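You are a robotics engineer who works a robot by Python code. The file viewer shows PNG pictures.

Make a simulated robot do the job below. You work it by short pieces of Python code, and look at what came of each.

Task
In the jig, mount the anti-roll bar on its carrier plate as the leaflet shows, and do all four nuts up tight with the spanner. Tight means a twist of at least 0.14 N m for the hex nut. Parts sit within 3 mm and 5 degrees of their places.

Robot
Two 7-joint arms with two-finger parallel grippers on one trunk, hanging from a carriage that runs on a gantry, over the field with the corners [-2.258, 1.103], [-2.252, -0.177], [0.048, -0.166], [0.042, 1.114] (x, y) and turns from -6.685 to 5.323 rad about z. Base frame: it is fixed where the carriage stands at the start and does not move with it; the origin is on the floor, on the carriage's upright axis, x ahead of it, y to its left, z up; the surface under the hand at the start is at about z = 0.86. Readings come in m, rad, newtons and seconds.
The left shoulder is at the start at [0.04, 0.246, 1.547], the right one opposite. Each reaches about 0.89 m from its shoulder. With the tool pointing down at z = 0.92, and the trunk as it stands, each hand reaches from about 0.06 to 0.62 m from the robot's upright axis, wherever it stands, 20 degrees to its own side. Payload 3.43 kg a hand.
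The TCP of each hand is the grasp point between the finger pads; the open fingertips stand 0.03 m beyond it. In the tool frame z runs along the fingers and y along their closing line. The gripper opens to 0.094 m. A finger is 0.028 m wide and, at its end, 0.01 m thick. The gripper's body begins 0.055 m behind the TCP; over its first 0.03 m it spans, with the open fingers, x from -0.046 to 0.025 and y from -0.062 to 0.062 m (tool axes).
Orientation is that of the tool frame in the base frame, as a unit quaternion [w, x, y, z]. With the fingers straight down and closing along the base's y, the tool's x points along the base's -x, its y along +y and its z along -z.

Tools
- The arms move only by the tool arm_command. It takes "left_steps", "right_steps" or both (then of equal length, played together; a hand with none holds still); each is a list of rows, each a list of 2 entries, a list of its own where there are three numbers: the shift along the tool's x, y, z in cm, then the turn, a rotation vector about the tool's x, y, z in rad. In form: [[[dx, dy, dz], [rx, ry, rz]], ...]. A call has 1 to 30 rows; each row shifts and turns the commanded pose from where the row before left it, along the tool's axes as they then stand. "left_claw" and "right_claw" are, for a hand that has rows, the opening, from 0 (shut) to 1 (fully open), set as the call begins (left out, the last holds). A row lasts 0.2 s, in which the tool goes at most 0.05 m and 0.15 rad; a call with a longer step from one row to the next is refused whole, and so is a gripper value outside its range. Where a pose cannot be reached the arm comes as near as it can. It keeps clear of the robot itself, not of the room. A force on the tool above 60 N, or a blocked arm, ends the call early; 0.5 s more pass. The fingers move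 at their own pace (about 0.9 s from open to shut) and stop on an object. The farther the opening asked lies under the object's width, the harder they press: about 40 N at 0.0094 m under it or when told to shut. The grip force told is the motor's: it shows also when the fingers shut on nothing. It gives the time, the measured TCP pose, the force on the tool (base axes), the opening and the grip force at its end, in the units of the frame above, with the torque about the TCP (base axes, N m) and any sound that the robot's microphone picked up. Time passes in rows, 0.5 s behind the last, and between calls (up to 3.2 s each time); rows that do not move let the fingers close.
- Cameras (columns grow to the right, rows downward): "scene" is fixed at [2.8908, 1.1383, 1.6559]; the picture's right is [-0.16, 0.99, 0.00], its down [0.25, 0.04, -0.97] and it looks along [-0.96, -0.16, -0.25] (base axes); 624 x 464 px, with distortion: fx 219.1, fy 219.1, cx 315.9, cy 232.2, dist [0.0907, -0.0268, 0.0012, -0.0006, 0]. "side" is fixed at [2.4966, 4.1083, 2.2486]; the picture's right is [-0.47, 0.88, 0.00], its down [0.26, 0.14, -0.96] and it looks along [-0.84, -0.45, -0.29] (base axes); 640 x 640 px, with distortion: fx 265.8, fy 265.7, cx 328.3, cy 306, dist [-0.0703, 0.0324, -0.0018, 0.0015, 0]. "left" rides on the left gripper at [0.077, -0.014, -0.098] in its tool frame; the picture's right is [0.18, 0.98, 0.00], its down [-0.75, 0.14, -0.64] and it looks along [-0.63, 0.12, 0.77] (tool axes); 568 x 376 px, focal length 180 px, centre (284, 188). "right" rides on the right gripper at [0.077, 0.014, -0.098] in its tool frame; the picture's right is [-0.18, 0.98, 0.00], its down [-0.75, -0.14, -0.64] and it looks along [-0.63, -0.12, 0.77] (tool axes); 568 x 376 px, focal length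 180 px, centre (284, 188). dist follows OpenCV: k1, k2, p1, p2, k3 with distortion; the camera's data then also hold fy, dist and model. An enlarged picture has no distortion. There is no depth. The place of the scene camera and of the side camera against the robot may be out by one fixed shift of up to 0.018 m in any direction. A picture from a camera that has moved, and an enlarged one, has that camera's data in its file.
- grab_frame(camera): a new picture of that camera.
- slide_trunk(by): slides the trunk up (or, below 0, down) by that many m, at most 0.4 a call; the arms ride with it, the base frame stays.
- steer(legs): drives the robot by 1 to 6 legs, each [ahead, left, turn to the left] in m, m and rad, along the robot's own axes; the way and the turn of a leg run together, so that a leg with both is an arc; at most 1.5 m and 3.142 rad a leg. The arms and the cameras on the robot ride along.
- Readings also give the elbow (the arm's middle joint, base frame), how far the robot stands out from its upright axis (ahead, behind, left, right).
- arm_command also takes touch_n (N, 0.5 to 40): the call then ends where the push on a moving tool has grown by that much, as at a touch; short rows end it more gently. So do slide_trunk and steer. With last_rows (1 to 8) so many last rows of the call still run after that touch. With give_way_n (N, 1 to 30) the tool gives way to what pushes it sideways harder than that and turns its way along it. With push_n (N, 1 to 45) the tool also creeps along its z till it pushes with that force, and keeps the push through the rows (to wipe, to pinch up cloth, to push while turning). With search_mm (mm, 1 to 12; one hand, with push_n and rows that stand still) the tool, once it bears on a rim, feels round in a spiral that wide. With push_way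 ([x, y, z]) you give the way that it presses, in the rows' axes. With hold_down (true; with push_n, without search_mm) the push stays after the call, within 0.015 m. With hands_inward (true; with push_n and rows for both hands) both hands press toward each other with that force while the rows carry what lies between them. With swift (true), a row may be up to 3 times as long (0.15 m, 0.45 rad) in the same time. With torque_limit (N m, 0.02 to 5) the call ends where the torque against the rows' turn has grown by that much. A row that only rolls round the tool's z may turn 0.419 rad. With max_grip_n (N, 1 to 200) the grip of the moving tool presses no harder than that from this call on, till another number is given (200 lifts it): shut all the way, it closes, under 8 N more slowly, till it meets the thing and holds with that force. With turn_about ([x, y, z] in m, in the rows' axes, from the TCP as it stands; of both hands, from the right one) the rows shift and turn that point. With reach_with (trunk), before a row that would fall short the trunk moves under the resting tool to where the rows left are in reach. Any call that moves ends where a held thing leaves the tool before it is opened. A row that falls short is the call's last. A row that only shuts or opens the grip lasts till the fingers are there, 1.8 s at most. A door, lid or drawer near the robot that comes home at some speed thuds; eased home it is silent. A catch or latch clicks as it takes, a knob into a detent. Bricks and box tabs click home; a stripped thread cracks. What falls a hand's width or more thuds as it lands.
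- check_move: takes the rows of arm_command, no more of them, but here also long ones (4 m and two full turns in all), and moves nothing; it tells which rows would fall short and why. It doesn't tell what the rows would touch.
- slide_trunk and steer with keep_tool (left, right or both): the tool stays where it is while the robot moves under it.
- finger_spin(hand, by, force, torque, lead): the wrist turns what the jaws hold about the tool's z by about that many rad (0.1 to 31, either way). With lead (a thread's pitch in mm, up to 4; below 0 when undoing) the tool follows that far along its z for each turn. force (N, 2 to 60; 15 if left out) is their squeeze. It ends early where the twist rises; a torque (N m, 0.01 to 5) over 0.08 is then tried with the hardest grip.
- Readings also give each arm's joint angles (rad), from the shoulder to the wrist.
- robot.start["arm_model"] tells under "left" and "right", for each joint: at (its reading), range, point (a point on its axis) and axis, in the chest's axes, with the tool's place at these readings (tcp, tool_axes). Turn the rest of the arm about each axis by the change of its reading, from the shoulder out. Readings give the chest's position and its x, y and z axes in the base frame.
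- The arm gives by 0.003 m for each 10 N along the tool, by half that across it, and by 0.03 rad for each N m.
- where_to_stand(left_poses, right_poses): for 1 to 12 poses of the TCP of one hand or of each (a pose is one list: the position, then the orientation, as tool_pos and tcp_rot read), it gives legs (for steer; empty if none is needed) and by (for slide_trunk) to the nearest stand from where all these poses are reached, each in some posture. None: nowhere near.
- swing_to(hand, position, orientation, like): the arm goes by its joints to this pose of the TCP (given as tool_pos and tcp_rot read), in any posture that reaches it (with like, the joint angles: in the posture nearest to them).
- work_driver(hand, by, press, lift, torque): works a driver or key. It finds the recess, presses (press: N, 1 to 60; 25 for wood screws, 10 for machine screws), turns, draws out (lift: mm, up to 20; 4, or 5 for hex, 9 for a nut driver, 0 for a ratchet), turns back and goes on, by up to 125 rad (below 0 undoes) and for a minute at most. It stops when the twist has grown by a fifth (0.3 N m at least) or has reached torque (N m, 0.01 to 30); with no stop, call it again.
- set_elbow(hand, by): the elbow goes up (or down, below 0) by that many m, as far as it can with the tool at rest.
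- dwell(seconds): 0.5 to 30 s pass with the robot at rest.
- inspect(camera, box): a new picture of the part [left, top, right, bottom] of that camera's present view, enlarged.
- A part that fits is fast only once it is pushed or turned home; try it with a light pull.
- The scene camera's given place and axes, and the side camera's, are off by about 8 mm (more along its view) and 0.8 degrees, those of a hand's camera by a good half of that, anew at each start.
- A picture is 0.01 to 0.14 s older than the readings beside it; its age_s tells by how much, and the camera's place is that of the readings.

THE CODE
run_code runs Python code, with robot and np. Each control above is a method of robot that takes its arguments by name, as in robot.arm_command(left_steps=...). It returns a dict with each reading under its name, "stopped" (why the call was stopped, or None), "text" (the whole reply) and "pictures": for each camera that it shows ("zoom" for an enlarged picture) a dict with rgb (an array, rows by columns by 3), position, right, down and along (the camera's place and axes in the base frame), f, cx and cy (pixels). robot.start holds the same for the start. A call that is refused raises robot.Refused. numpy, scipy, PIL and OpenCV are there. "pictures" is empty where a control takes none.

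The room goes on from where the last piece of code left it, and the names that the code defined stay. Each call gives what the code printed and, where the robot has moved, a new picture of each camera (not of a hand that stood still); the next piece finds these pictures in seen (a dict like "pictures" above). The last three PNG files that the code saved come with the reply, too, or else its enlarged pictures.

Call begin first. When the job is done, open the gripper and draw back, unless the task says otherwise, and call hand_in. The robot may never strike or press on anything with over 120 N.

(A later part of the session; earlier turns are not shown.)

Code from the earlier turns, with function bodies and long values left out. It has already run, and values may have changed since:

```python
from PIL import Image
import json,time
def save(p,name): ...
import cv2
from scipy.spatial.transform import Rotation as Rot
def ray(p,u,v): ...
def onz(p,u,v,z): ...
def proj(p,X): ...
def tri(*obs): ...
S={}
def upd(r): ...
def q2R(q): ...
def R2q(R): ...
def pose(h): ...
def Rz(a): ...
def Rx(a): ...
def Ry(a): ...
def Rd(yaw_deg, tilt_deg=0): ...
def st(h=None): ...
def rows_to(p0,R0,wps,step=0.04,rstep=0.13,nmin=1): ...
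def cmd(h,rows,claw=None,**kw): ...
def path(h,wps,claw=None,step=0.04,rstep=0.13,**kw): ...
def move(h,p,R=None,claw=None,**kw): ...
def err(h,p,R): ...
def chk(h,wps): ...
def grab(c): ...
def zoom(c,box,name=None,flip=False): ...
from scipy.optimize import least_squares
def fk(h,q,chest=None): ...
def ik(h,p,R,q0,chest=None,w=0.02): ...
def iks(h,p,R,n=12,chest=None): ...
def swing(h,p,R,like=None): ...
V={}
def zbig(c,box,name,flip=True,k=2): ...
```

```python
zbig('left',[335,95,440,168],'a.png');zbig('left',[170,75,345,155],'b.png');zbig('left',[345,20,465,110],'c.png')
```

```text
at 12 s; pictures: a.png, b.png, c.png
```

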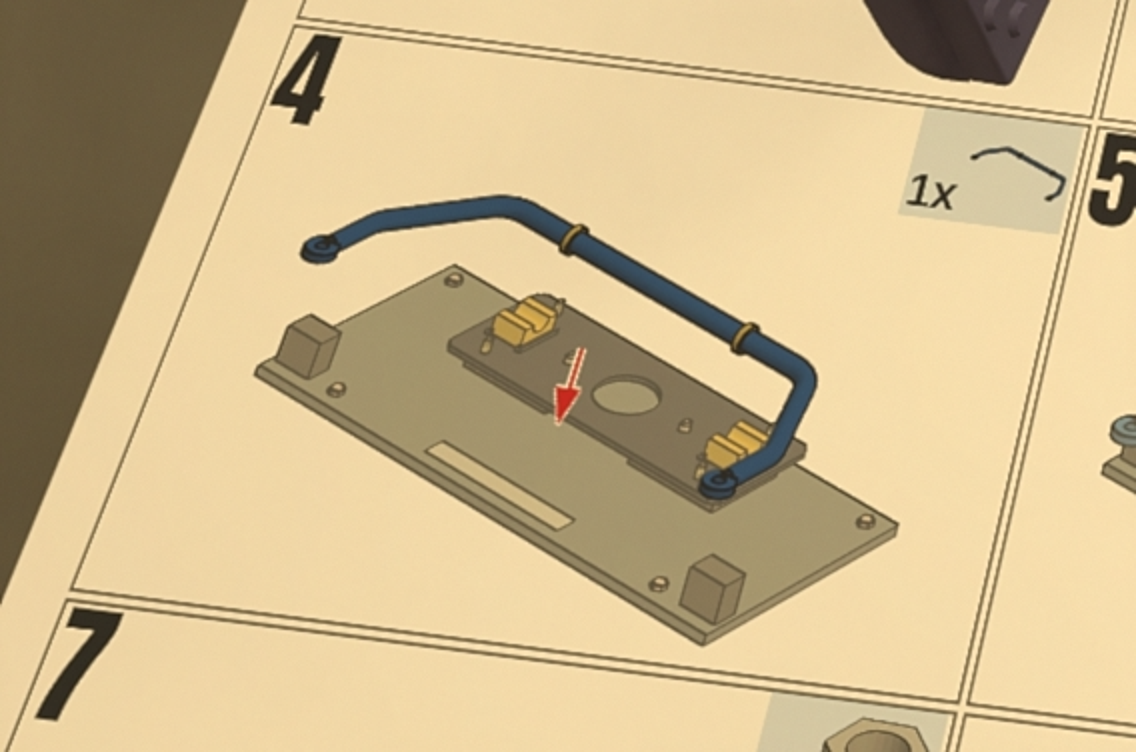

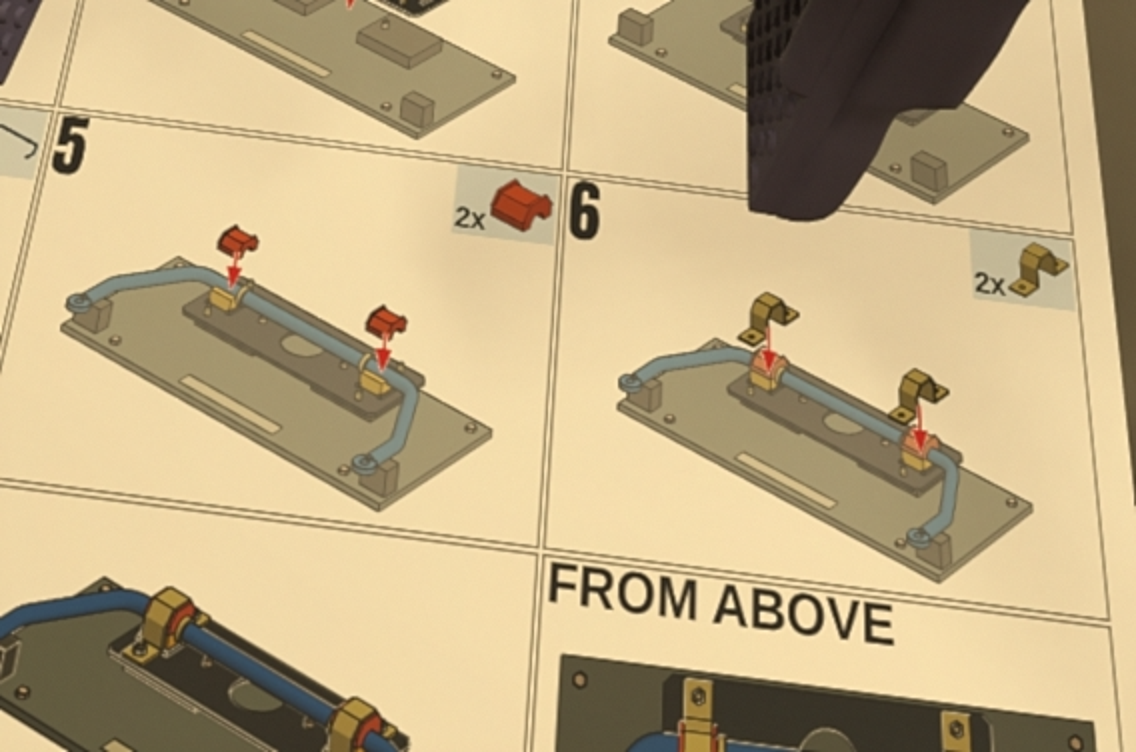

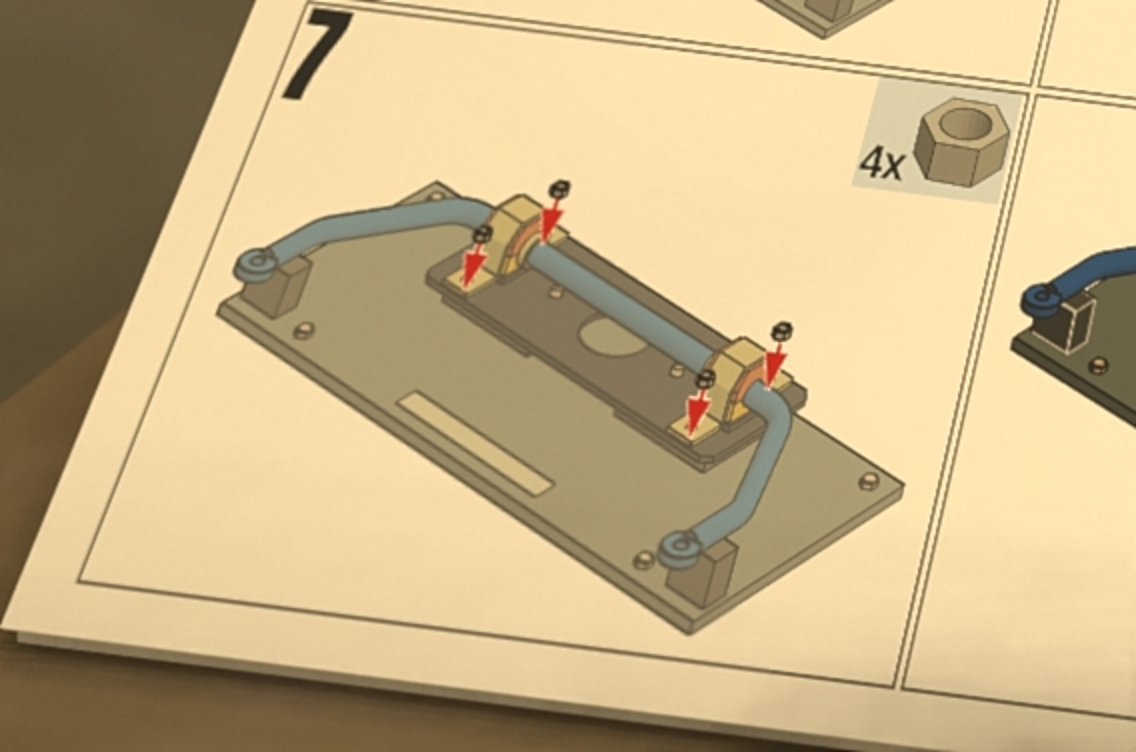

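```python
r=move('left',[0.60,-0.70,1.13],Rd(-95,52))
p=grab('left');save(p,'x.png')
zbig('left',[220,90,340,170],'a.png')
r=move('left',[0.66,-0.60,1.10],Rd(-90,10));st('left')
V['l4']=grab('left')
```

```text
left p [ 0.6614 -0.5976  1.0949] yaw -90.41 z [-0.002  -0.1733 -0.9849] F [0.1, -0.1, 0.3] M [0.03, 0.01, 0.0] open 0.0939 grip 0.0
  t 15.3 stopped None
at 15 s; pictures: scene, left, side, x.png, a.png
```

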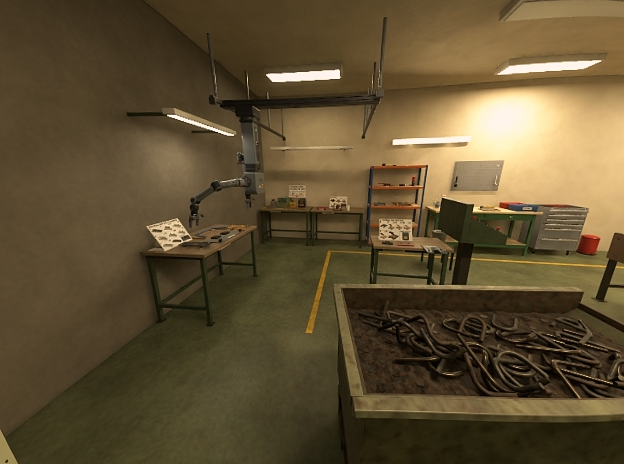

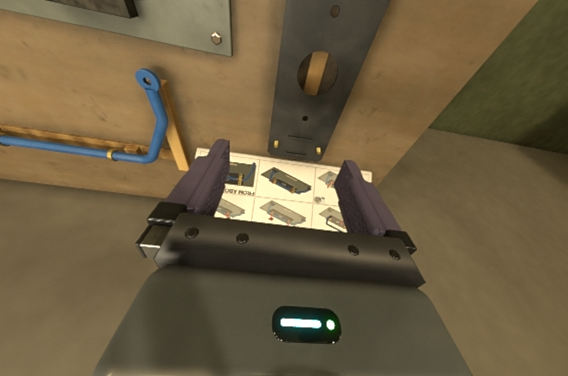

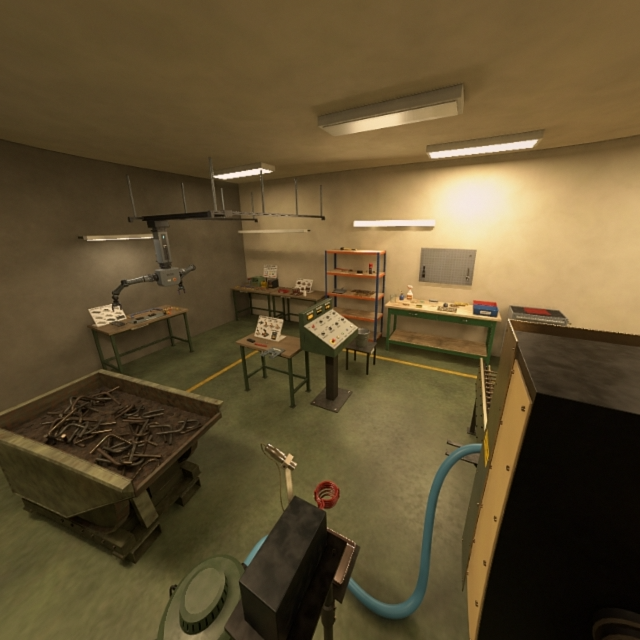

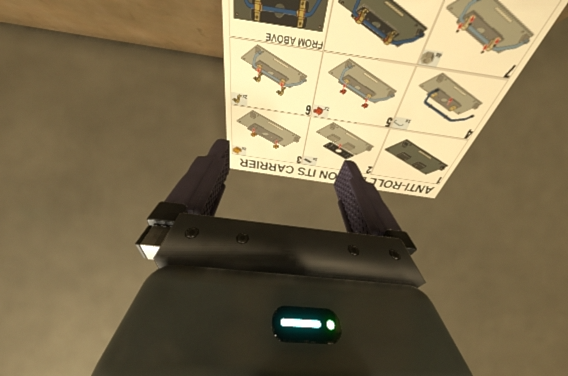

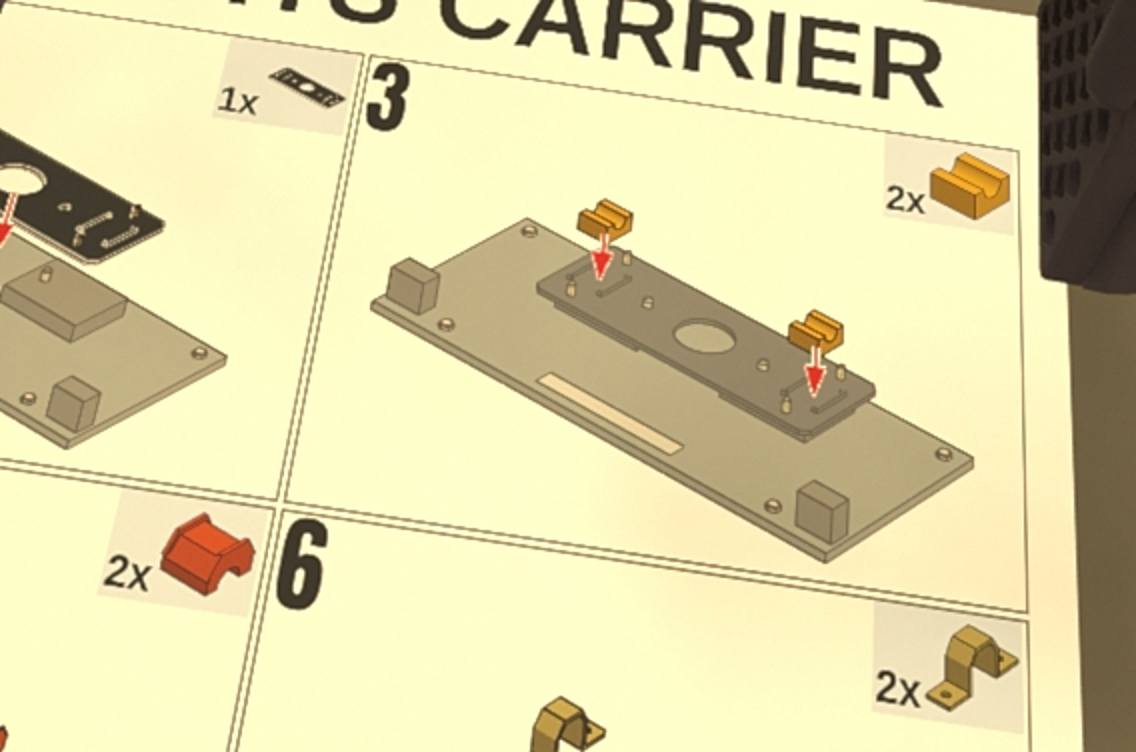

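```python
def go(h,p,R=None,claw=None,tol=0.0006,n=3,**kw):
    if R is None: R=pose(h)[1]
    r=move(h,p,R,claw,**kw)
    for i in range(n):
        if r['stopped']: break
        dp,dr=err(h,p,R)
        if np.linalg.norm(dp)<tol and np.linalg.norm(dr)<0.004: break
        if np.linalg.norm(dp)>0.02: print('far off',dp,dr,r['text'][:300]);break
        r=move(h,p,R)
    return r
def hires(h,k=3,box=(0,0,568,250)):
    # mosaic of enlarged pictures; pixel-centre convention in the result
    tw,th=568/k,376/k
    nx=int(np.ceil((box[2]-box[0])/(tw-4)));ny=int(np.ceil((box[3]-box[1])/(th-4)))
    W=int((box[2]-box[0])*k);H=int((box[3]-box[1])*k);f=180.3*k
    cx=(284-box[0])*k-0.5;cy=(188-box[1])*k-0.5
    out=np.zeros((H,W,3),np.float32);ws=np.zeros((H,W),np.float32)
    for y in np.linspace(box[1],max(box[1],box[3]-th),ny):
        for x in np.linspace(box[0],max(box[0],box[2]-tw),nx):
            z=zoom(h,[round(x),round(y),min(568,round(x+tw)),min(376,round(y+th))])
            s=f/z['f'];A=np.array([[s,0,cx-s*(z['cx']-.5)],[0,s,cy-s*(z['cy']-.5)]])
            im=np.asarray(z['rgb']).astype(np.float32)
            w=np.ones(im.shape[:2],np.float32);w[[0,-1],:]=1e-3;w[:,[0,-1]]=1e-3
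            w=cv2.warpAffine(w,A,(W,H),flags=cv2.INTER_NEAREST)
            out+=cv2.warpAffine(im,A,(W,H),flags=cv2.INTER_CUBIC,borderMode=cv2.BORDER_REPLICATE)*w[...,None];ws+=w
    out=np.clip(out/np.maximum(ws,1e-6)[...,None],0,255).astype(np.uint8)
    v=dict(rgb=out,f=f,cx=cx,cy=cy,hand=h,tp=pose(h))
    for kk in('position','right','down','along'): v[kk]=np.array(z[kk]);v['raw_'+kk]=np.array(z[kk])
    return v
t=time.time()
go('left',[0.68,-0.55,1.03],Rd(-90,0));st('left')
print(time.time()-t)
v=hires('left');print(time.time()-t)
CAL={'left':[v],'right':[]}
save(v,'a.png')
z=zoom('left',[100,50,289,175]);print({k:x for k,x in z.items() if k!='rgb'},z['rgb'].shape)
p,R=pose('left');print(R.T@(z['position']-p),R.T@z['right'],R.T@z['down'],R.T@z['along'])
```

```text
left p [ 0.6803 -0.5508  1.0301] yaw -90.00 z [-0.0057  0.0028 -1.    ] F [1.0, 0.3, -0.3] M [0.01, 0.01, 0.02] open 0.0939 grip 0.0
  t 18.0 stopped None
2.764772891998291
12.262156009674072
{'position': array([ 0.6688, -0.4729,  1.1299]), 'right': array([ 0.9827,  0.1849, -0.0089]), 'down': array([ 0.1478, -0.7554,  0.6383]), 'along': array([ 0.1113, -0.6285, -0.7697]), 'f': 542.0, 'cx': 553.0, 'cy': 414.9, 'age_s': 0.016} (376, 568, 3)
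[ 0.0782 -0.0121 -0.0995] [0.1849 0.9827 0.0039] [-0.7536  0.1442 -0.6413] [-0.6307  0.1156  0.7673]
at 18 s; pictures: scene, left, side, a.png
```

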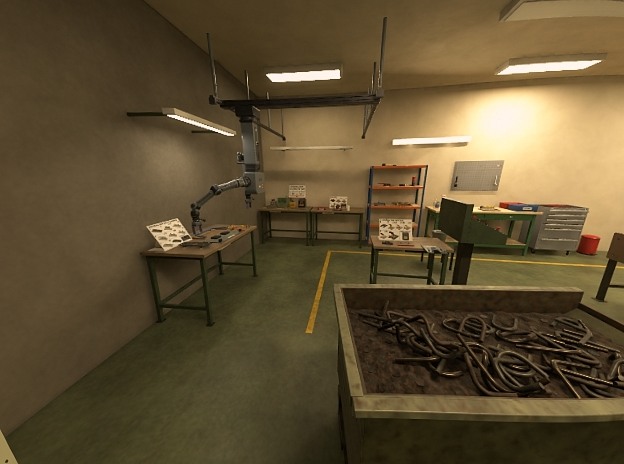

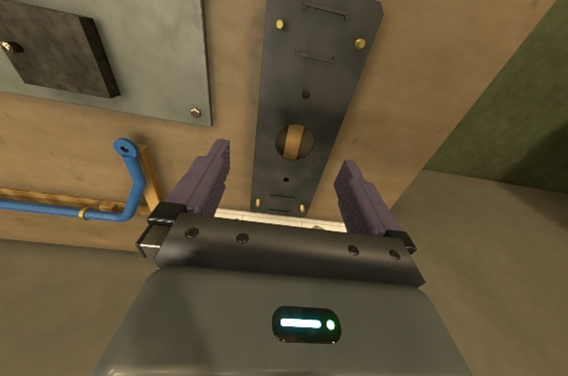

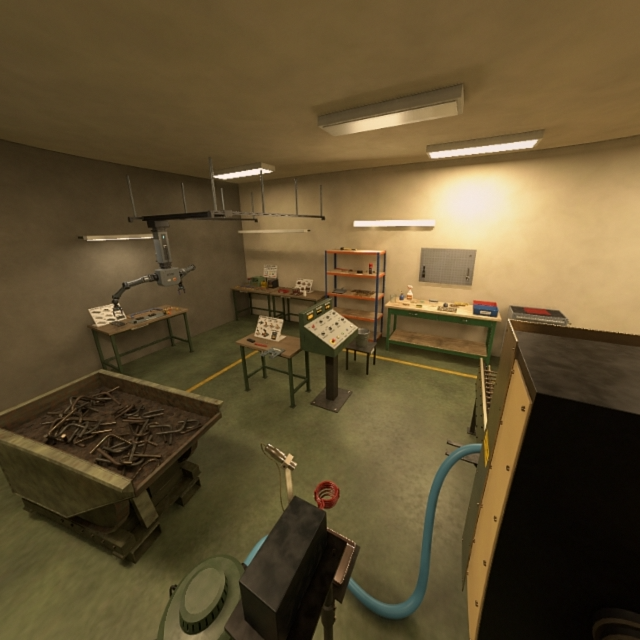

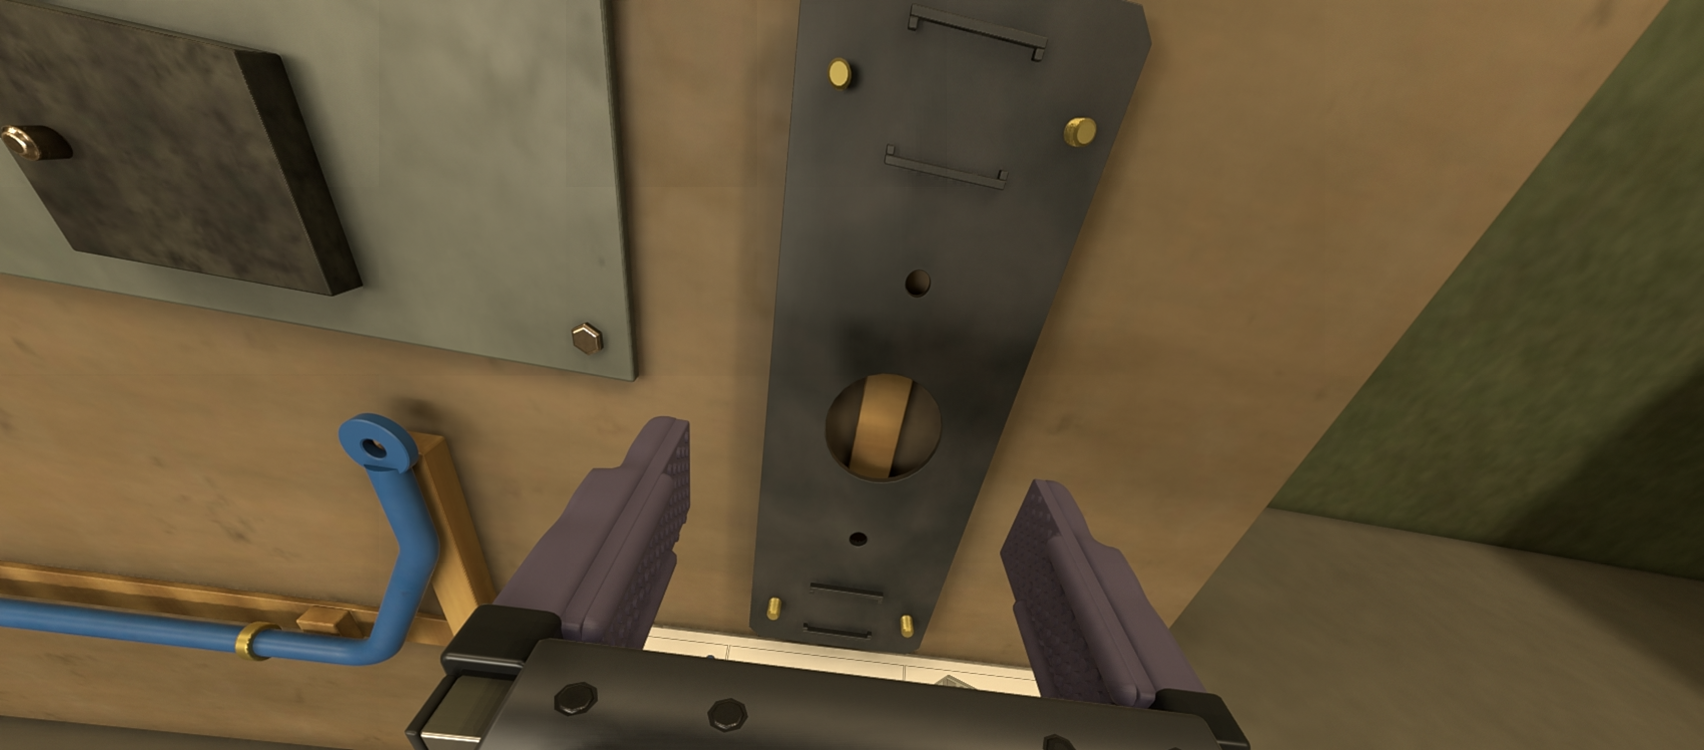

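```python
def log_view(h,k=3,box=(0,0,568,250)):
    v=hires(h,k,box);v['q']=np.array(S[h+'_joint angles']);v['chest']=(np.array(S['chest position']),np.array(S['chest axes']).T)
    p,R=pose(h);pf,Rf,_=fk(h,v['q'])
    print('cam in tool',R.T@(v['position']-p),R.T@v['along'],R.T@v['right'],'| fk-tool',R.T@(pf-p),Rot.from_matrix(R.T@Rf).as_rotvec())
    return v
poses=[([0.62,-0.55,1.02],Rd(-130,0)),([0.64,-0.56,1.02],Rd(-180,0)),([0.60,-0.56,1.02],Rd(-225,0)),([0.55,-0.56,1.03],Rd(-270,0)),([0.50,-0.52,1.02],Rd(-180,20)),([0.42,-0.52,1.0],Rd(-180,-10))]
print(chk('left',poses))
```

```text
every row is in reach
at 18 s; pictures: scene, side
```

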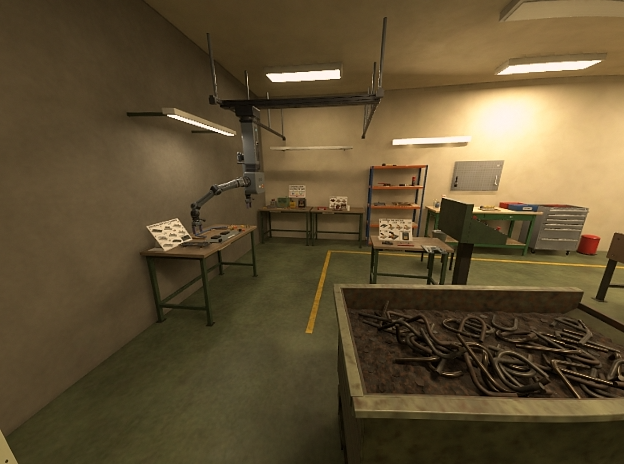

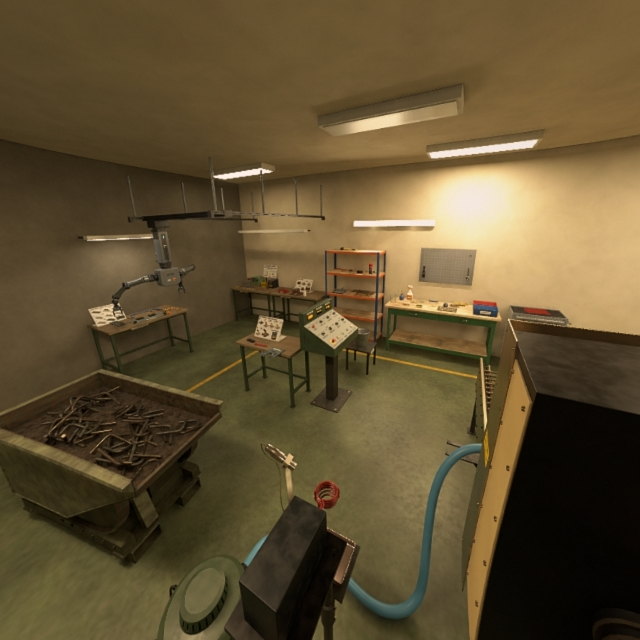

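```python
for p,R in poses:
    move('left',p,R); upd(robot.dwell(seconds=0.5))
    st('left')
    CAL['left'].append(log_view('left'))
ims=[cv2.resize(v['rgb'],None,fx=.5,fy=.5,interpolation=cv2.INTER_AREA) for v in CAL['left'][1:]]
Image.fromarray(np.vstack([np.hstack(ims[i:i+2]) for i in(0,2,4)])).save('a.png')
```

```text
left p [ 0.6192 -0.5525  1.0205] yaw -130.10 z [-0.0018 -0.0008 -1.    ] F [0.2, -0.1, -0.5] M [0.02, -0.02, 0.0] open 0.0939 grip 0.1
  t 20.1 stopped None
cam in tool [ 0.0794 -0.0158 -0.0989] [-0.6307  0.1177  0.7669] [0.1837 0.983  0.0003] | fk-tool [ 0.0009 -0.0009 -0.0001] [ 0.002  -0.0001 -0.0003]
left p [ 0.6404 -0.5594  1.0208] yaw -180.00 z [-0.002 -0.002 -1.   ] F [-0.4, -0.4, 0.4] M [0.02, 0.01, 0.05] open 0.0939 grip 0.0
  t 22.5 stopped None
cam in tool [ 0.0776 -0.0145 -0.0988] [-0.6323  0.1167  0.7659] [0.1847 0.9828 0.0027] | fk-tool [ 0.0005 -0.0013  0.0007] [ 0.003  -0.0007  0.0009]
left p [ 0.5999 -0.5582  1.0205] yaw 134.97 z [ 0.0074 -0.0031 -1.    ] F [0.5, -0.1, 0.9] M [0.01, 0.02, 0.02] open 0.0939 grip 0.0
  t 24.9 stopped None
cam in tool [ 0.0771 -0.0152 -0.0987] [-0.6311  0.1184  0.7667] [0.1862 0.9825 0.0016] | fk-tool [0.0006 0.0002 0.0005] [0.0008 0.0003 0.0009]
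left p [ 0.5495 -0.5611  1.0297] yaw 90.32 z [-0.0014  0.0014 -1.    ] F [-0.5, 0.4, 0.9] M [0.0, 0.03, 0.01] open 0.0939 grip 0.0
  t 27.1 stopped None
cam in tool [ 0.0761 -0.0149 -0.0982] [-0.6324  0.1178  0.7656] [0.1836 0.9831 0.0004] | fk-tool [-0.0013  0.     -0.0004] [ 0.0018 -0.0021  0.0002]
left p [ 0.5007 -0.5203  1.0192] yaw 179.56 z [-0.3407  0.0109 -0.9401] F [1.0, -0.5, 0.5] M [0.0, 0.0, -0.02] open 0.0939 grip 0.0
  t 30.8 stopped None
cam in tool [ 0.0771 -0.0156 -0.0986] [-0.6327  0.1218  0.7648] [ 0.1859  0.9826 -0.0025] | fk-tool [-0.0011 -0.0028  0.0001] [ 0.0002 -0.0026 -0.0013]
left p [ 0.4204 -0.5209  1.0005] yaw -179.67 z [ 0.1714 -0.0015 -0.9852] F [0.5, 0.7, 0.9] M [-0.02, 0.01, 0.02] open 0.0939 grip 0.0
  t 32.8 stopped None
cam in tool [ 0.0782 -0.0148 -0.0991] [-0.6312  0.1164  0.7668] [0.1825 0.9832 0.001 ] | fk-tool [ 0.     -0.0009 -0.0001] [ 0.0016 -0.0013  0.002 ]
at 33 s; pictures: scene, left, side, a.png
```

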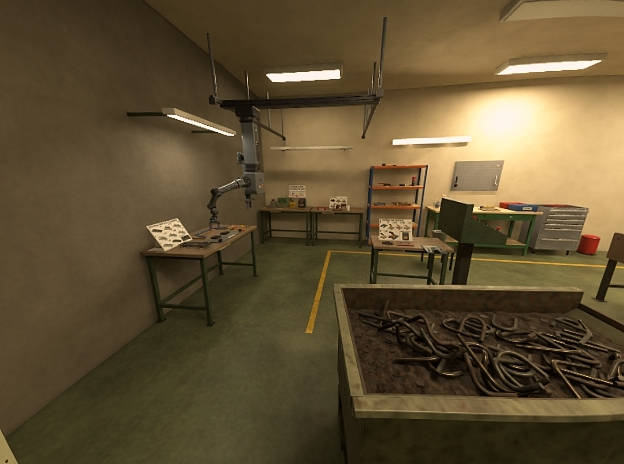

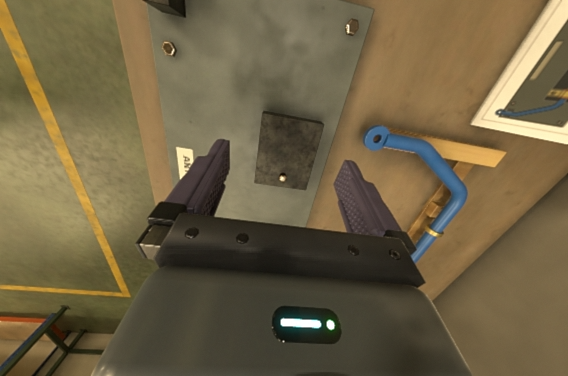

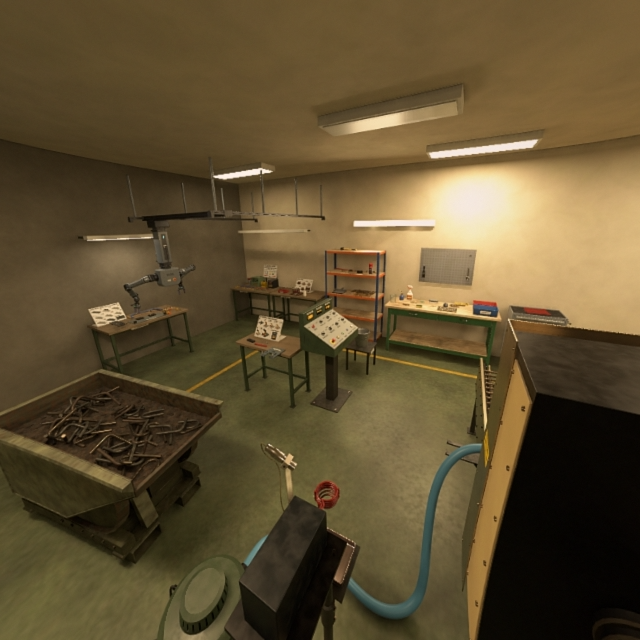

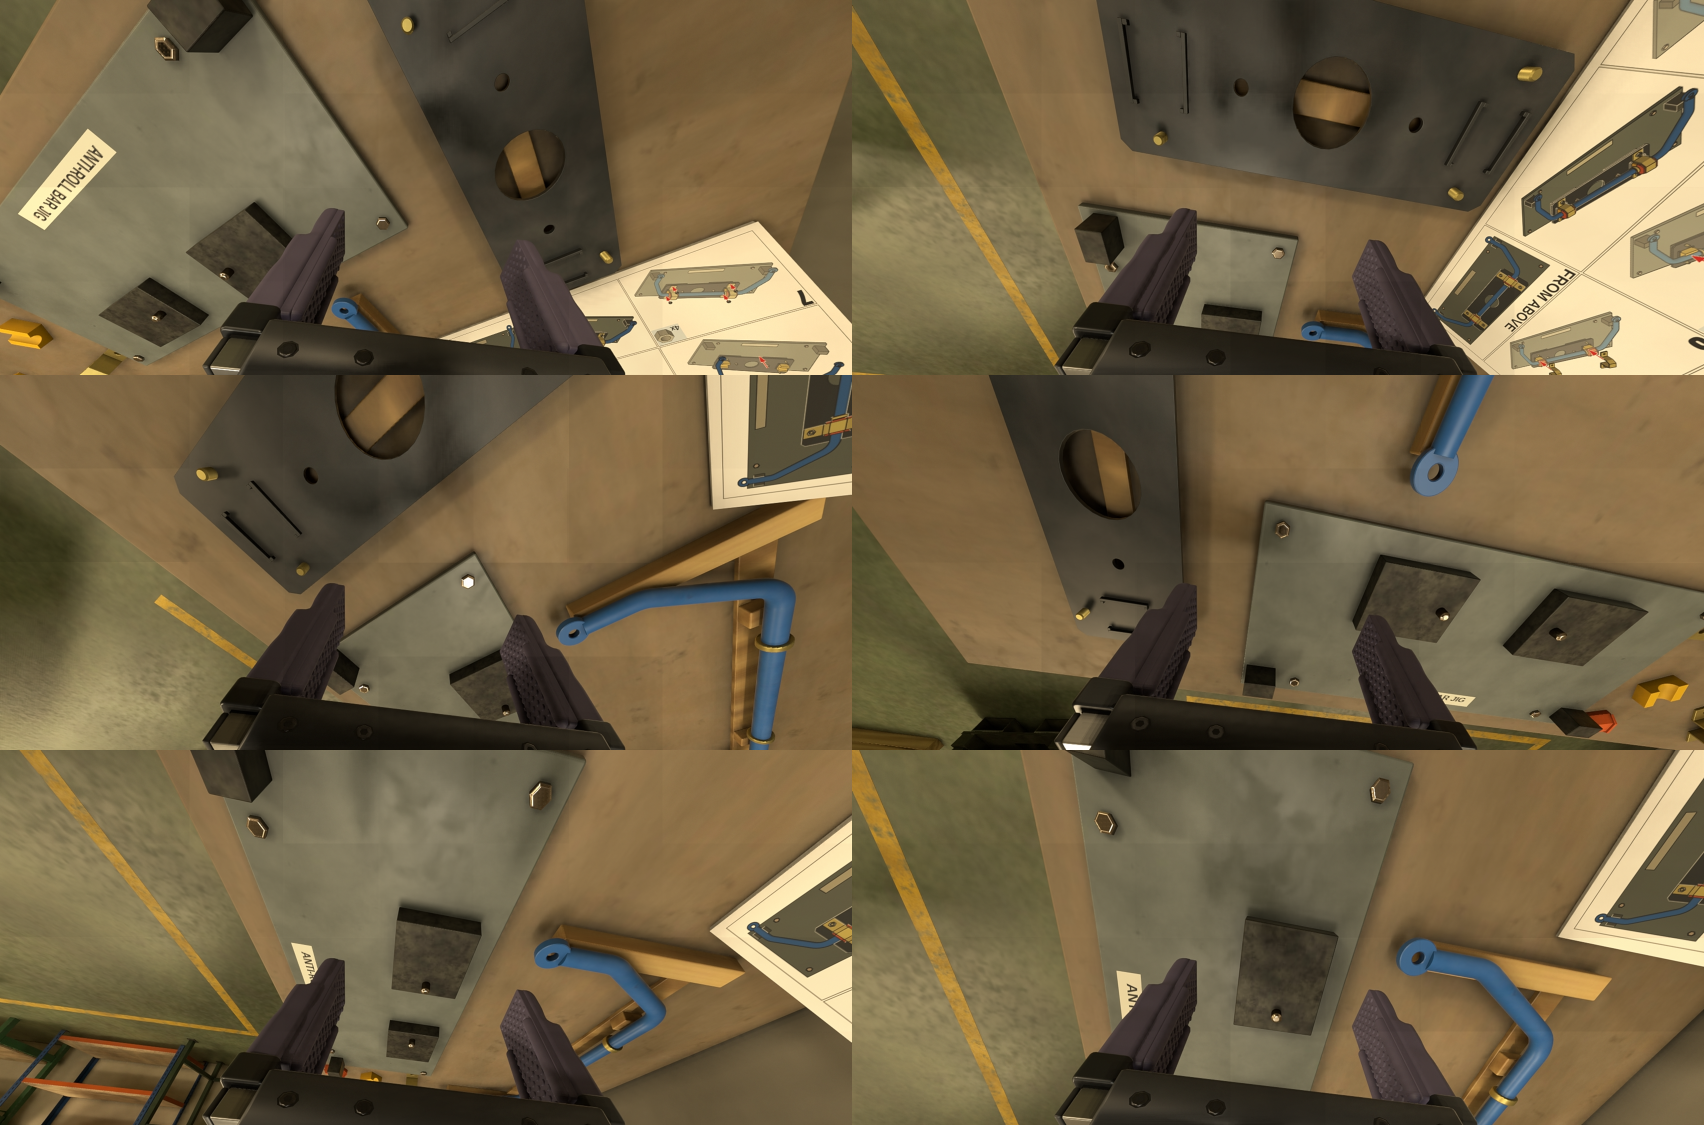

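```python
def ortho(v,x0,x1,y0,y1,z,res=0.0005,interp=cv2.INTER_LINEAR):
    # picture as seen by the robot facing the bench: right = -x, up = -y
    xs=x1-(np.arange(int(round((x1-x0)/res)))+.5)*res; ys=y0+(np.arange(int(round((y1-y0)/res)))+.5)*res
    X,Y=np.meshgrid(xs,ys);P=np.stack([X,Y,np.full_like(X,z)],-1)
    uv=proj(v,P).astype(np.float32)
    bad=((P-v['position'])@v['along'])<0.01;uv[bad]=-100
    return cv2.remap(v['rgb'],uv[...,0],uv[...,1],interp),uv,(xs,ys)
NOM={'left':np.array([0.0772,-0.0145,-0.0987]),'right':np.array([0.0772,0.0145,-0.0987])}
def camR(v,raw=True):
    k='raw_' if raw else ''
    M=np.stack([v[k+'right'],v[k+'down'],v[k+'along']],1);U,_,Vt=np.linalg.svd(M);return U@Vt
def grip_mask(v):
    # True where the picture shows the room (open fingers)
    k=v['f']/180.3;m=np.ones(v['rgb'].shape[:2],np.uint8)
    poly=np.array([[60,376],[125,240],[145,200],[168,190],[195,148],[218,132],[236,137],[236,185],[222,208],[335,220],[328,180],[342,153],[360,156],[382,180],[400,225],[420,228],[430,275],[490,376]],float)
    if v['hand']=='right': poly[:,0]=568-poly[:,0];poly=np.array([[60,376],[100,300],[125,245],[160,225],[190,175],[210,148],[228,150],[240,180],[232,222],[365,205],[345,180],[344,130],[362,123],[400,150],[430,195],[460,195],[478,230],[490,290],[560,376]],float)
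    pp=(poly-[284,188])*k+[v['cx'],v['cy']]
    cv2.fillPoly(m,[pp.astype(np.int32)],0);return m
def hp(im,s=6):
    g=np.log(cv2.cvtColor(im,cv2.COLOR_RGB2GRAY).astype(np.float32)+10)
    return cv2.GaussianBlur(g,(0,0),1.0)-cv2.GaussianBlur(g,(0,0),s)
ims=[]
for v in CAL['left'][:6]:
    o,uv,_=ortho(v,0.25,0.82,-0.8,-0.3,0.868,0.001);ims.append(o)
Image.fromarray(np.vstack([np.hstack(ims[:3]),np.hstack(ims[3:6])])).save('a.png')
```

```text
at 33 s; pictures: a.png
```

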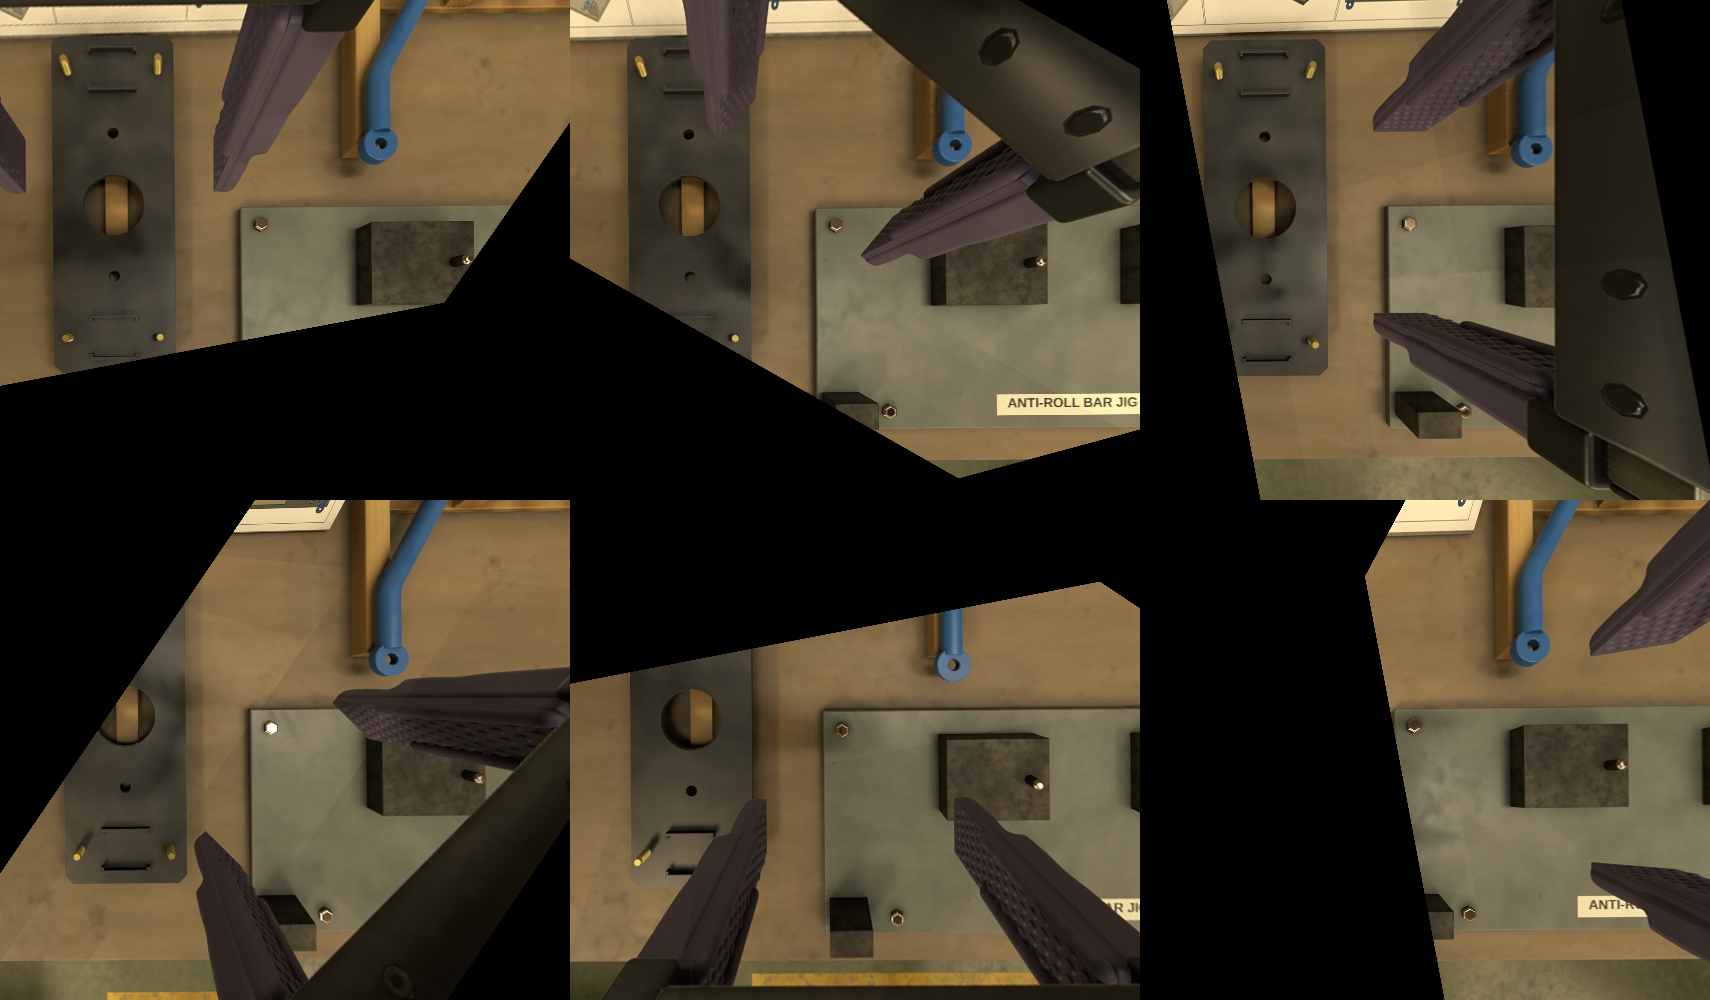

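```python
def tracks(views,reg,z,res=0.0005,half=18,search=30,thr=0.8,maxc=150,ql=0.002):
    O=[]
    for v in views:
        o,uv,(xs,ys)=ortho(v,*reg,z,res)
        m=cv2.remap(grip_mask(v),uv[...,0],uv[...,1],cv2.INTER_NEAREST)
        m=cv2.erode(m,np.ones((2*half+9,2*half+9),np.uint8),borderValue=0)
        O.append((hp(o),uv,m))
    T=[]
    for i,(g,uv,m) in enumerate(O):
        gg=np.tanh(g/0.05).astype(np.float32)
        c=cv2.goodFeaturesToTrack(gg,maxc,ql,half,mask=m,blockSize=15)
        if c is None: continue
        for x,y in c[:,0].astype(int):
            if min(x,y)<half+search or x>=g.shape[1]-half-search-1 or y>=g.shape[0]-half-search-1: continue
            t=g[y-half:y+half+1,x-half:x+half+1];tr=[(i,*uv[y,x])]
            for j,(g2,uv2,m2) in enumerate(O):
                if j==i or not m2[y,x]: continue
                w=g2[y-half-search:y+half+search+1,x-half-search:x+half+search+1]
                s=cv2.matchTemplate(w,t,cv2.TM_CCOEFF_NORMED);_,mx,_,(a,b)=cv2.minMaxLoc(s)
                if mx<thr or min(a,b)<2 or max(a,b)>2*search-2: continue
                s2=s.copy();s2[max(0,b-5):b+6,max(0,a-5):a+6]=-1
                if s2.max()>mx-0.1: continue
                da=.5*(s[b,a-1]-s[b,a+1])/(s[b,a-1]-2*s[b,a]+s[b,a+1]);db=.5*(s[b-1,a]-s[b+1,a])/(s[b-1,a]-2*s[b,a]+s[b+1,a])
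                xx,yy=x+a+da-search,y+b+db-search
                if not m2[int(yy),int(xx)]: continue
                u=[cv2.getRectSubPix(np.ascontiguousarray(uv2[...,k]),(1,1),(float(xx),float(yy)))[0,0] for k in(0,1)]
                tr.append((j,*u))
            if len(tr)>=2: T.append(tr)
    return T
def toolpose_avg(v):
    # mean of the three readings of the tool's pose (tool reading, camera place, joints)
    h=v['hand'];p,R=v['tp'];Rc=camR(v);Rn=RN[h]
    R2=Rc@Rn.T;p2=v['raw_position']-R2@NOM[h]
    ps=[p,p2];Rs=[R,R2]
    if 'q' in v:
        pf,Rf,_=fk(h,v['q'],v['chest']);ps.append(pf);Rs.append(Rf)
    return np.mean(ps,0),Rot.from_matrix(np.array(Rs)).mean().as_matrix(),ps,Rs
RN={'left':Rot.from_matrix(np.array([v['tp'][1].T@camR(v) for v in CAL['left']])).mean().as_matrix()}
Mi=np.diag([1,-1,1.]);RN['right']=Mi@RN['left']@np.diag([-1,1,1.])
print(RN)
T=tracks(CAL['left'],(0.2,0.9,-0.8,-0.28),0.872)
print(len(T),np.bincount([len(t) for t in T]))
def bundle(views,T,h,x0=None,sp=0.0006,sr=0.0015,fixmount=False):
    n=len(views);TP=[toolpose_avg(v)[:2] for v in views]
    vi=np.array([o[0] for t in T for o in t]);ti=np.array([k for k,t in enumerate(T) for o in t])
    xn=np.array([[(o[1]-views[o[0]]['cx'])/views[o[0]]['f'],(o[2]-views[o[0]]['cy'])/views[o[0]]['f'],1] for t in T for o in t])
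    xn/=np.linalg.norm(xn,axis=1)[:,None]
    def cams(x):
        P=[];RR=[]
        for i,(p,R) in enumerate(TP):
            d=x[6+6*i:12+6*i];R1=Rot.from_rotvec(d[3:]).as_matrix()@R;p1=p+d[:3]
            P.append(p1+R1@(NOM[h]+x[:3]));RR.append(R1@Rot.from_rotvec(x[3:6]).as_matrix()@RN[h])
        return np.array(P),np.array(RR)
    def pts(x):
        P,RR=cams(x);d=np.einsum('nij,nj->ni',RR[vi],xn);M=np.eye(3)-d[:,:,None]*d[:,None,:]
        A=np.zeros((len(T),3,3));b=np.zeros((len(T),3));np.add.at(A,ti,M);np.add.at(b,ti,np.einsum('nij,nj->ni',M,P[vi]))
        A[:,2,2]+=1e-5;b[:,2]+=1e-5*0.87
        X=np.linalg.solve(A,b[...,None])[...,0]
        dd=X[ti]-P[vi];e=np.einsum('nij,nj->ni',M,dd)/np.linalg.norm(dd,axis=1)[:,None]
        return X,e
    w=np.ones(len(vi));x=np.zeros(6+6*n) if x0 is None else np.r_[x0,np.zeros(6*n)]
    m0=x[:6].copy() if fixmount else np.zeros(6);ms=np.array([.005]*3+[.01]*3)*(1e-3 if fixmount else 1)
    for it in range(6):
        f=lambda x:np.r_[(pts(x)[1]*w[:,None]).ravel()/0.002,(x[:6]-m0)/ms,(x[6:].reshape(n,6)/([sp]*3+[sr]*3)).ravel()]
        s=least_squares(f,x,x_scale=1e-3,max_nfev=10);x=s.x
        X,e=pts(x);en=np.linalg.norm(e,axis=1);em=np.zeros(len(T));np.maximum.at(em,ti,en)
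        w=1/np.sqrt(1+(em[ti]/max(0.001,0.006/(it+1)))**4)
    cov=np.linalg.inv(s.jac.T@s.jac)
    print('mount',x[:6],'sd',np.sqrt(np.diag(cov))[:6],'median err mrad',np.median(en)*1e3,'inl',(em<0.002).mean())
    print(x[6:].reshape(n,6)*1000)
    return x,cams(x),X,em
x,(P,RR),X,em=bundle(CAL['left'],T,'left')
g=em<0.0015
h_,e_=np.histogram(X[g,2],bins=np.arange(0.84,0.93,0.002));print([(round(a,3),b) for a,b in zip(e_,h_) if b])
```

```text
{'left': array([[ 0.1845, -0.753 , -0.6316],
       [ 0.9828,  0.142 ,  0.1178],
       [ 0.001 , -0.6425,  0.7663]]), 'right': array([[-0.1845, -0.753 , -0.6316],
       [ 0.9828, -0.142 , -0.1178],
       [-0.001 , -0.6425,  0.7663]])}
424 [  0   0 173 151  78  22]
mount [ 0.0054 -0.0026 -0.0052  0.0016  0.0024  0.0045] sd [0.0005 0.0004 0.0017 0.001  0.0013 0.0026] median err mrad 0.14916659930998827 inl 0.9433962264150944
[[-0.329   0.2053 -0.3959  0.3168  0.0999  0.1685]
 [ 0.2502 -0.1467  0.6116 -0.0131  0.3083  0.0194]
 [ 0.0475  0.0704 -0.0388  0.0157 -0.2789  0.0189]
 [-0.1632 -0.3416  0.0399 -0.0434  0.1984  0.4111]
 [ 0.3416  0.273  -0.265   0.2955 -0.4635 -0.106 ]
 [ 0.0837 -0.4911 -0.1156 -0.6274  0.0011 -0.0453]
 [-0.2308  0.4307  0.1639  0.0139 -0.0583 -0.3525]]
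[(np.float64(0.842), np.int64(2)), (np.float64(0.846), np.int64(1)), (np.float64(0.848), np.int64(14)), (np.float64(0.85), np.int64(38)), (np.float64(0.852), np.int64(3)), (np.float64(0.854), np.int64(4)), (np.float64(0.856), np.int64(4)), (np.float64(0.858), np.int64(7)), (np.float64(0.86), np.int64(19)), (np.float64(0.862), np.int64(21)), (np.float64(0.864), np.int64(8)), (np.float64(0.866), np.int64(1)), (np.float64(0.868), np.int64(3)), (np.float64(0.87), np.int64(4)), (np.float64(0.872), np.int64(3)), (np.float64(0.874), np.int64(3)), (np.float64(0.876), np.int64(15)), (np.float64(0.878), np.int64(35)), (np.float64(0.88), np.int64(177)), (np.float64(0.882), np.int64(9)), (np.float64(0.884), np.int64(3)), (np.float64(0.886), np.int64(6)), (np.float64(0.888), np.int64(3)), (np.float64(0.89), np.int64(5)), (np.float64(0.894), np.int64(5))]
at 33 s; pictures: none, as the robot has not moved
```

```python
MOUNT={'left':x[:6].copy(),'right':np.zeros(6)}
def setcam(v,P,R):
    v['position']=np.array(P);v['right'],v['down'],v['along']=R[:,0].copy(),R[:,1].copy(),R[:,2].copy()
def cam_from_tool(h,p,R):
    m=MOUNT[h];return p+R@(NOM[h]+m[:3]),R@Rot.from_rotvec(m[3:6]).as_matrix()@RN[h]
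def tool_from_cam(v):
    h=v['hand'];m=MOUNT[h];R=camR(v,False)@(Rot.from_rotvec(m[3:6]).as_matrix()@RN[h]).T
    return v['position']-R@(NOM[h]+m[:3]),R
for v,p_,R_ in zip(CAL['left'],P,RR): setcam(v,p_,R_)
def view(h,k=3,box=(0,0,568,250)):
    v=hires(h,k,box);v['q']=np.array(S[h+'_joint angles']);v['chest']=(np.array(S['chest position']),np.array(S['chest axes']).T)
    p,R=toolpose_avg(v)[:2];setcam(v,*cam_from_tool(h,p,R));return v
def gridimg(v,x0,x1,y0,y1,z,res=0.0002,step=0.01,marks=(),gain=1.0,lines=False):
    o,_,(xs,ys)=ortho(v,x0,x1,y0,y1,z,res,cv2.INTER_CUBIC)
    o=np.ascontiguousarray(np.clip(255*(o/255.)**(1/gain),0,255).astype(np.uint8))
    tx=lambda x:(x1-x)/res-.5;ty=lambda y:(y-y0)/res-.5
    gx=np.arange(np.ceil(x0/step),x1/step)*step;gy=np.arange(np.ceil(y0/step),y1/step)*step
    for a in gx:
        for b in gy: cv2.circle(o,(int(round(tx(a))),int(round(ty(b)))),1,(0,255,255),-1)
    k=max(1,int(np.ceil(45*res/step)))
    for a in gx[::k]: cv2.putText(o,'%.0f'%(a*1000),(int(tx(a))-14,12),0,.4,(255,255,255),1,cv2.LINE_AA)
    for b in gy[::k]: cv2.putText(o,'%.0f'%(b*1000),(1,int(ty(b))+4),0,.4,(255,255,255),1,cv2.LINE_AA)
    for m in marks:
        c=(int(round(tx(m[0])*16)),int(round(ty(m[1])*16)))
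        if len(m)>2: cv2.circle(o,c,int(m[2]/res*16),(255,0,255),1,cv2.LINE_AA,4)
        else: cv2.drawMarker(o,(c[0]//16,c[1]//16),(255,0,255),cv2.MARKER_CROSS,12,1)
    return o
def sv(im,name='a.png'): Image.fromarray(im).save(name)
def hs(ims):
    H=max(i.shape[0] for i in ims);return np.hstack([np.pad(i,((0,H-i.shape[0]),(0,4),(0,0))) for i in ims])
def vs(ims):
    W=max(i.shape[1] for i in ims);return np.vstack([np.pad(i,((0,4),(0,W-i.shape[1]),(0,0))) for i in ims])
for nm,c in [('plate',(X[:,0]>0.65)&(X[:,0]<0.76)&(X[:,1]>-0.73)&(X[:,1]<-0.43)),('pad',(X[:,0]>0.35)&(X[:,0]<0.46)&(X[:,1]>-0.57)&(X[:,1]<-0.49))]:
    print(nm,np.sort(X[c&g,2]).round(4)[::3])
C=CAL['left']
sv(hs([gridimg(C[i],0.625,0.785,-0.76,-0.41,0.878,0.0004,gain=1.6) for i in(0,1,2,4)]))
```

```text
plate [0.8422 0.8503 0.8602 0.8654 0.8764 0.8767 0.8773 0.8777 0.878  0.8786 0.879  0.8798 0.8808 0.8813 0.8816 0.8872 0.8893]
pad [0.8587 0.8637 0.8647 0.8789 0.8796 0.8797 0.8798 0.8799 0.88   0.88   0.8801 0.8801 0.8801 0.8802 0.8802 0.8802 0.8803 0.8803 0.8803 0.8803 0.8803 0.8803
 0.8803 0.8803 0.8803 0.8803 0.8803 0.8803 0.8803 0.8803 0.8803 0.8803 0.8803 0.8804 0.8804 0.8804 0.8804 0.8804 0.8804 0.8804 0.8804 0.8804 0.8804 0.8804
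 0.8804 0.8804 0.8804 0.8804 0.8804 0.8804 0.8804 0.8804 0.8804 0.8804 0.8804 0.8805 0.8805 0.8805 0.8805 0.8808 0.8808 0.881  0.8833 0.8902]
at 33 s; pictures: a.png
```

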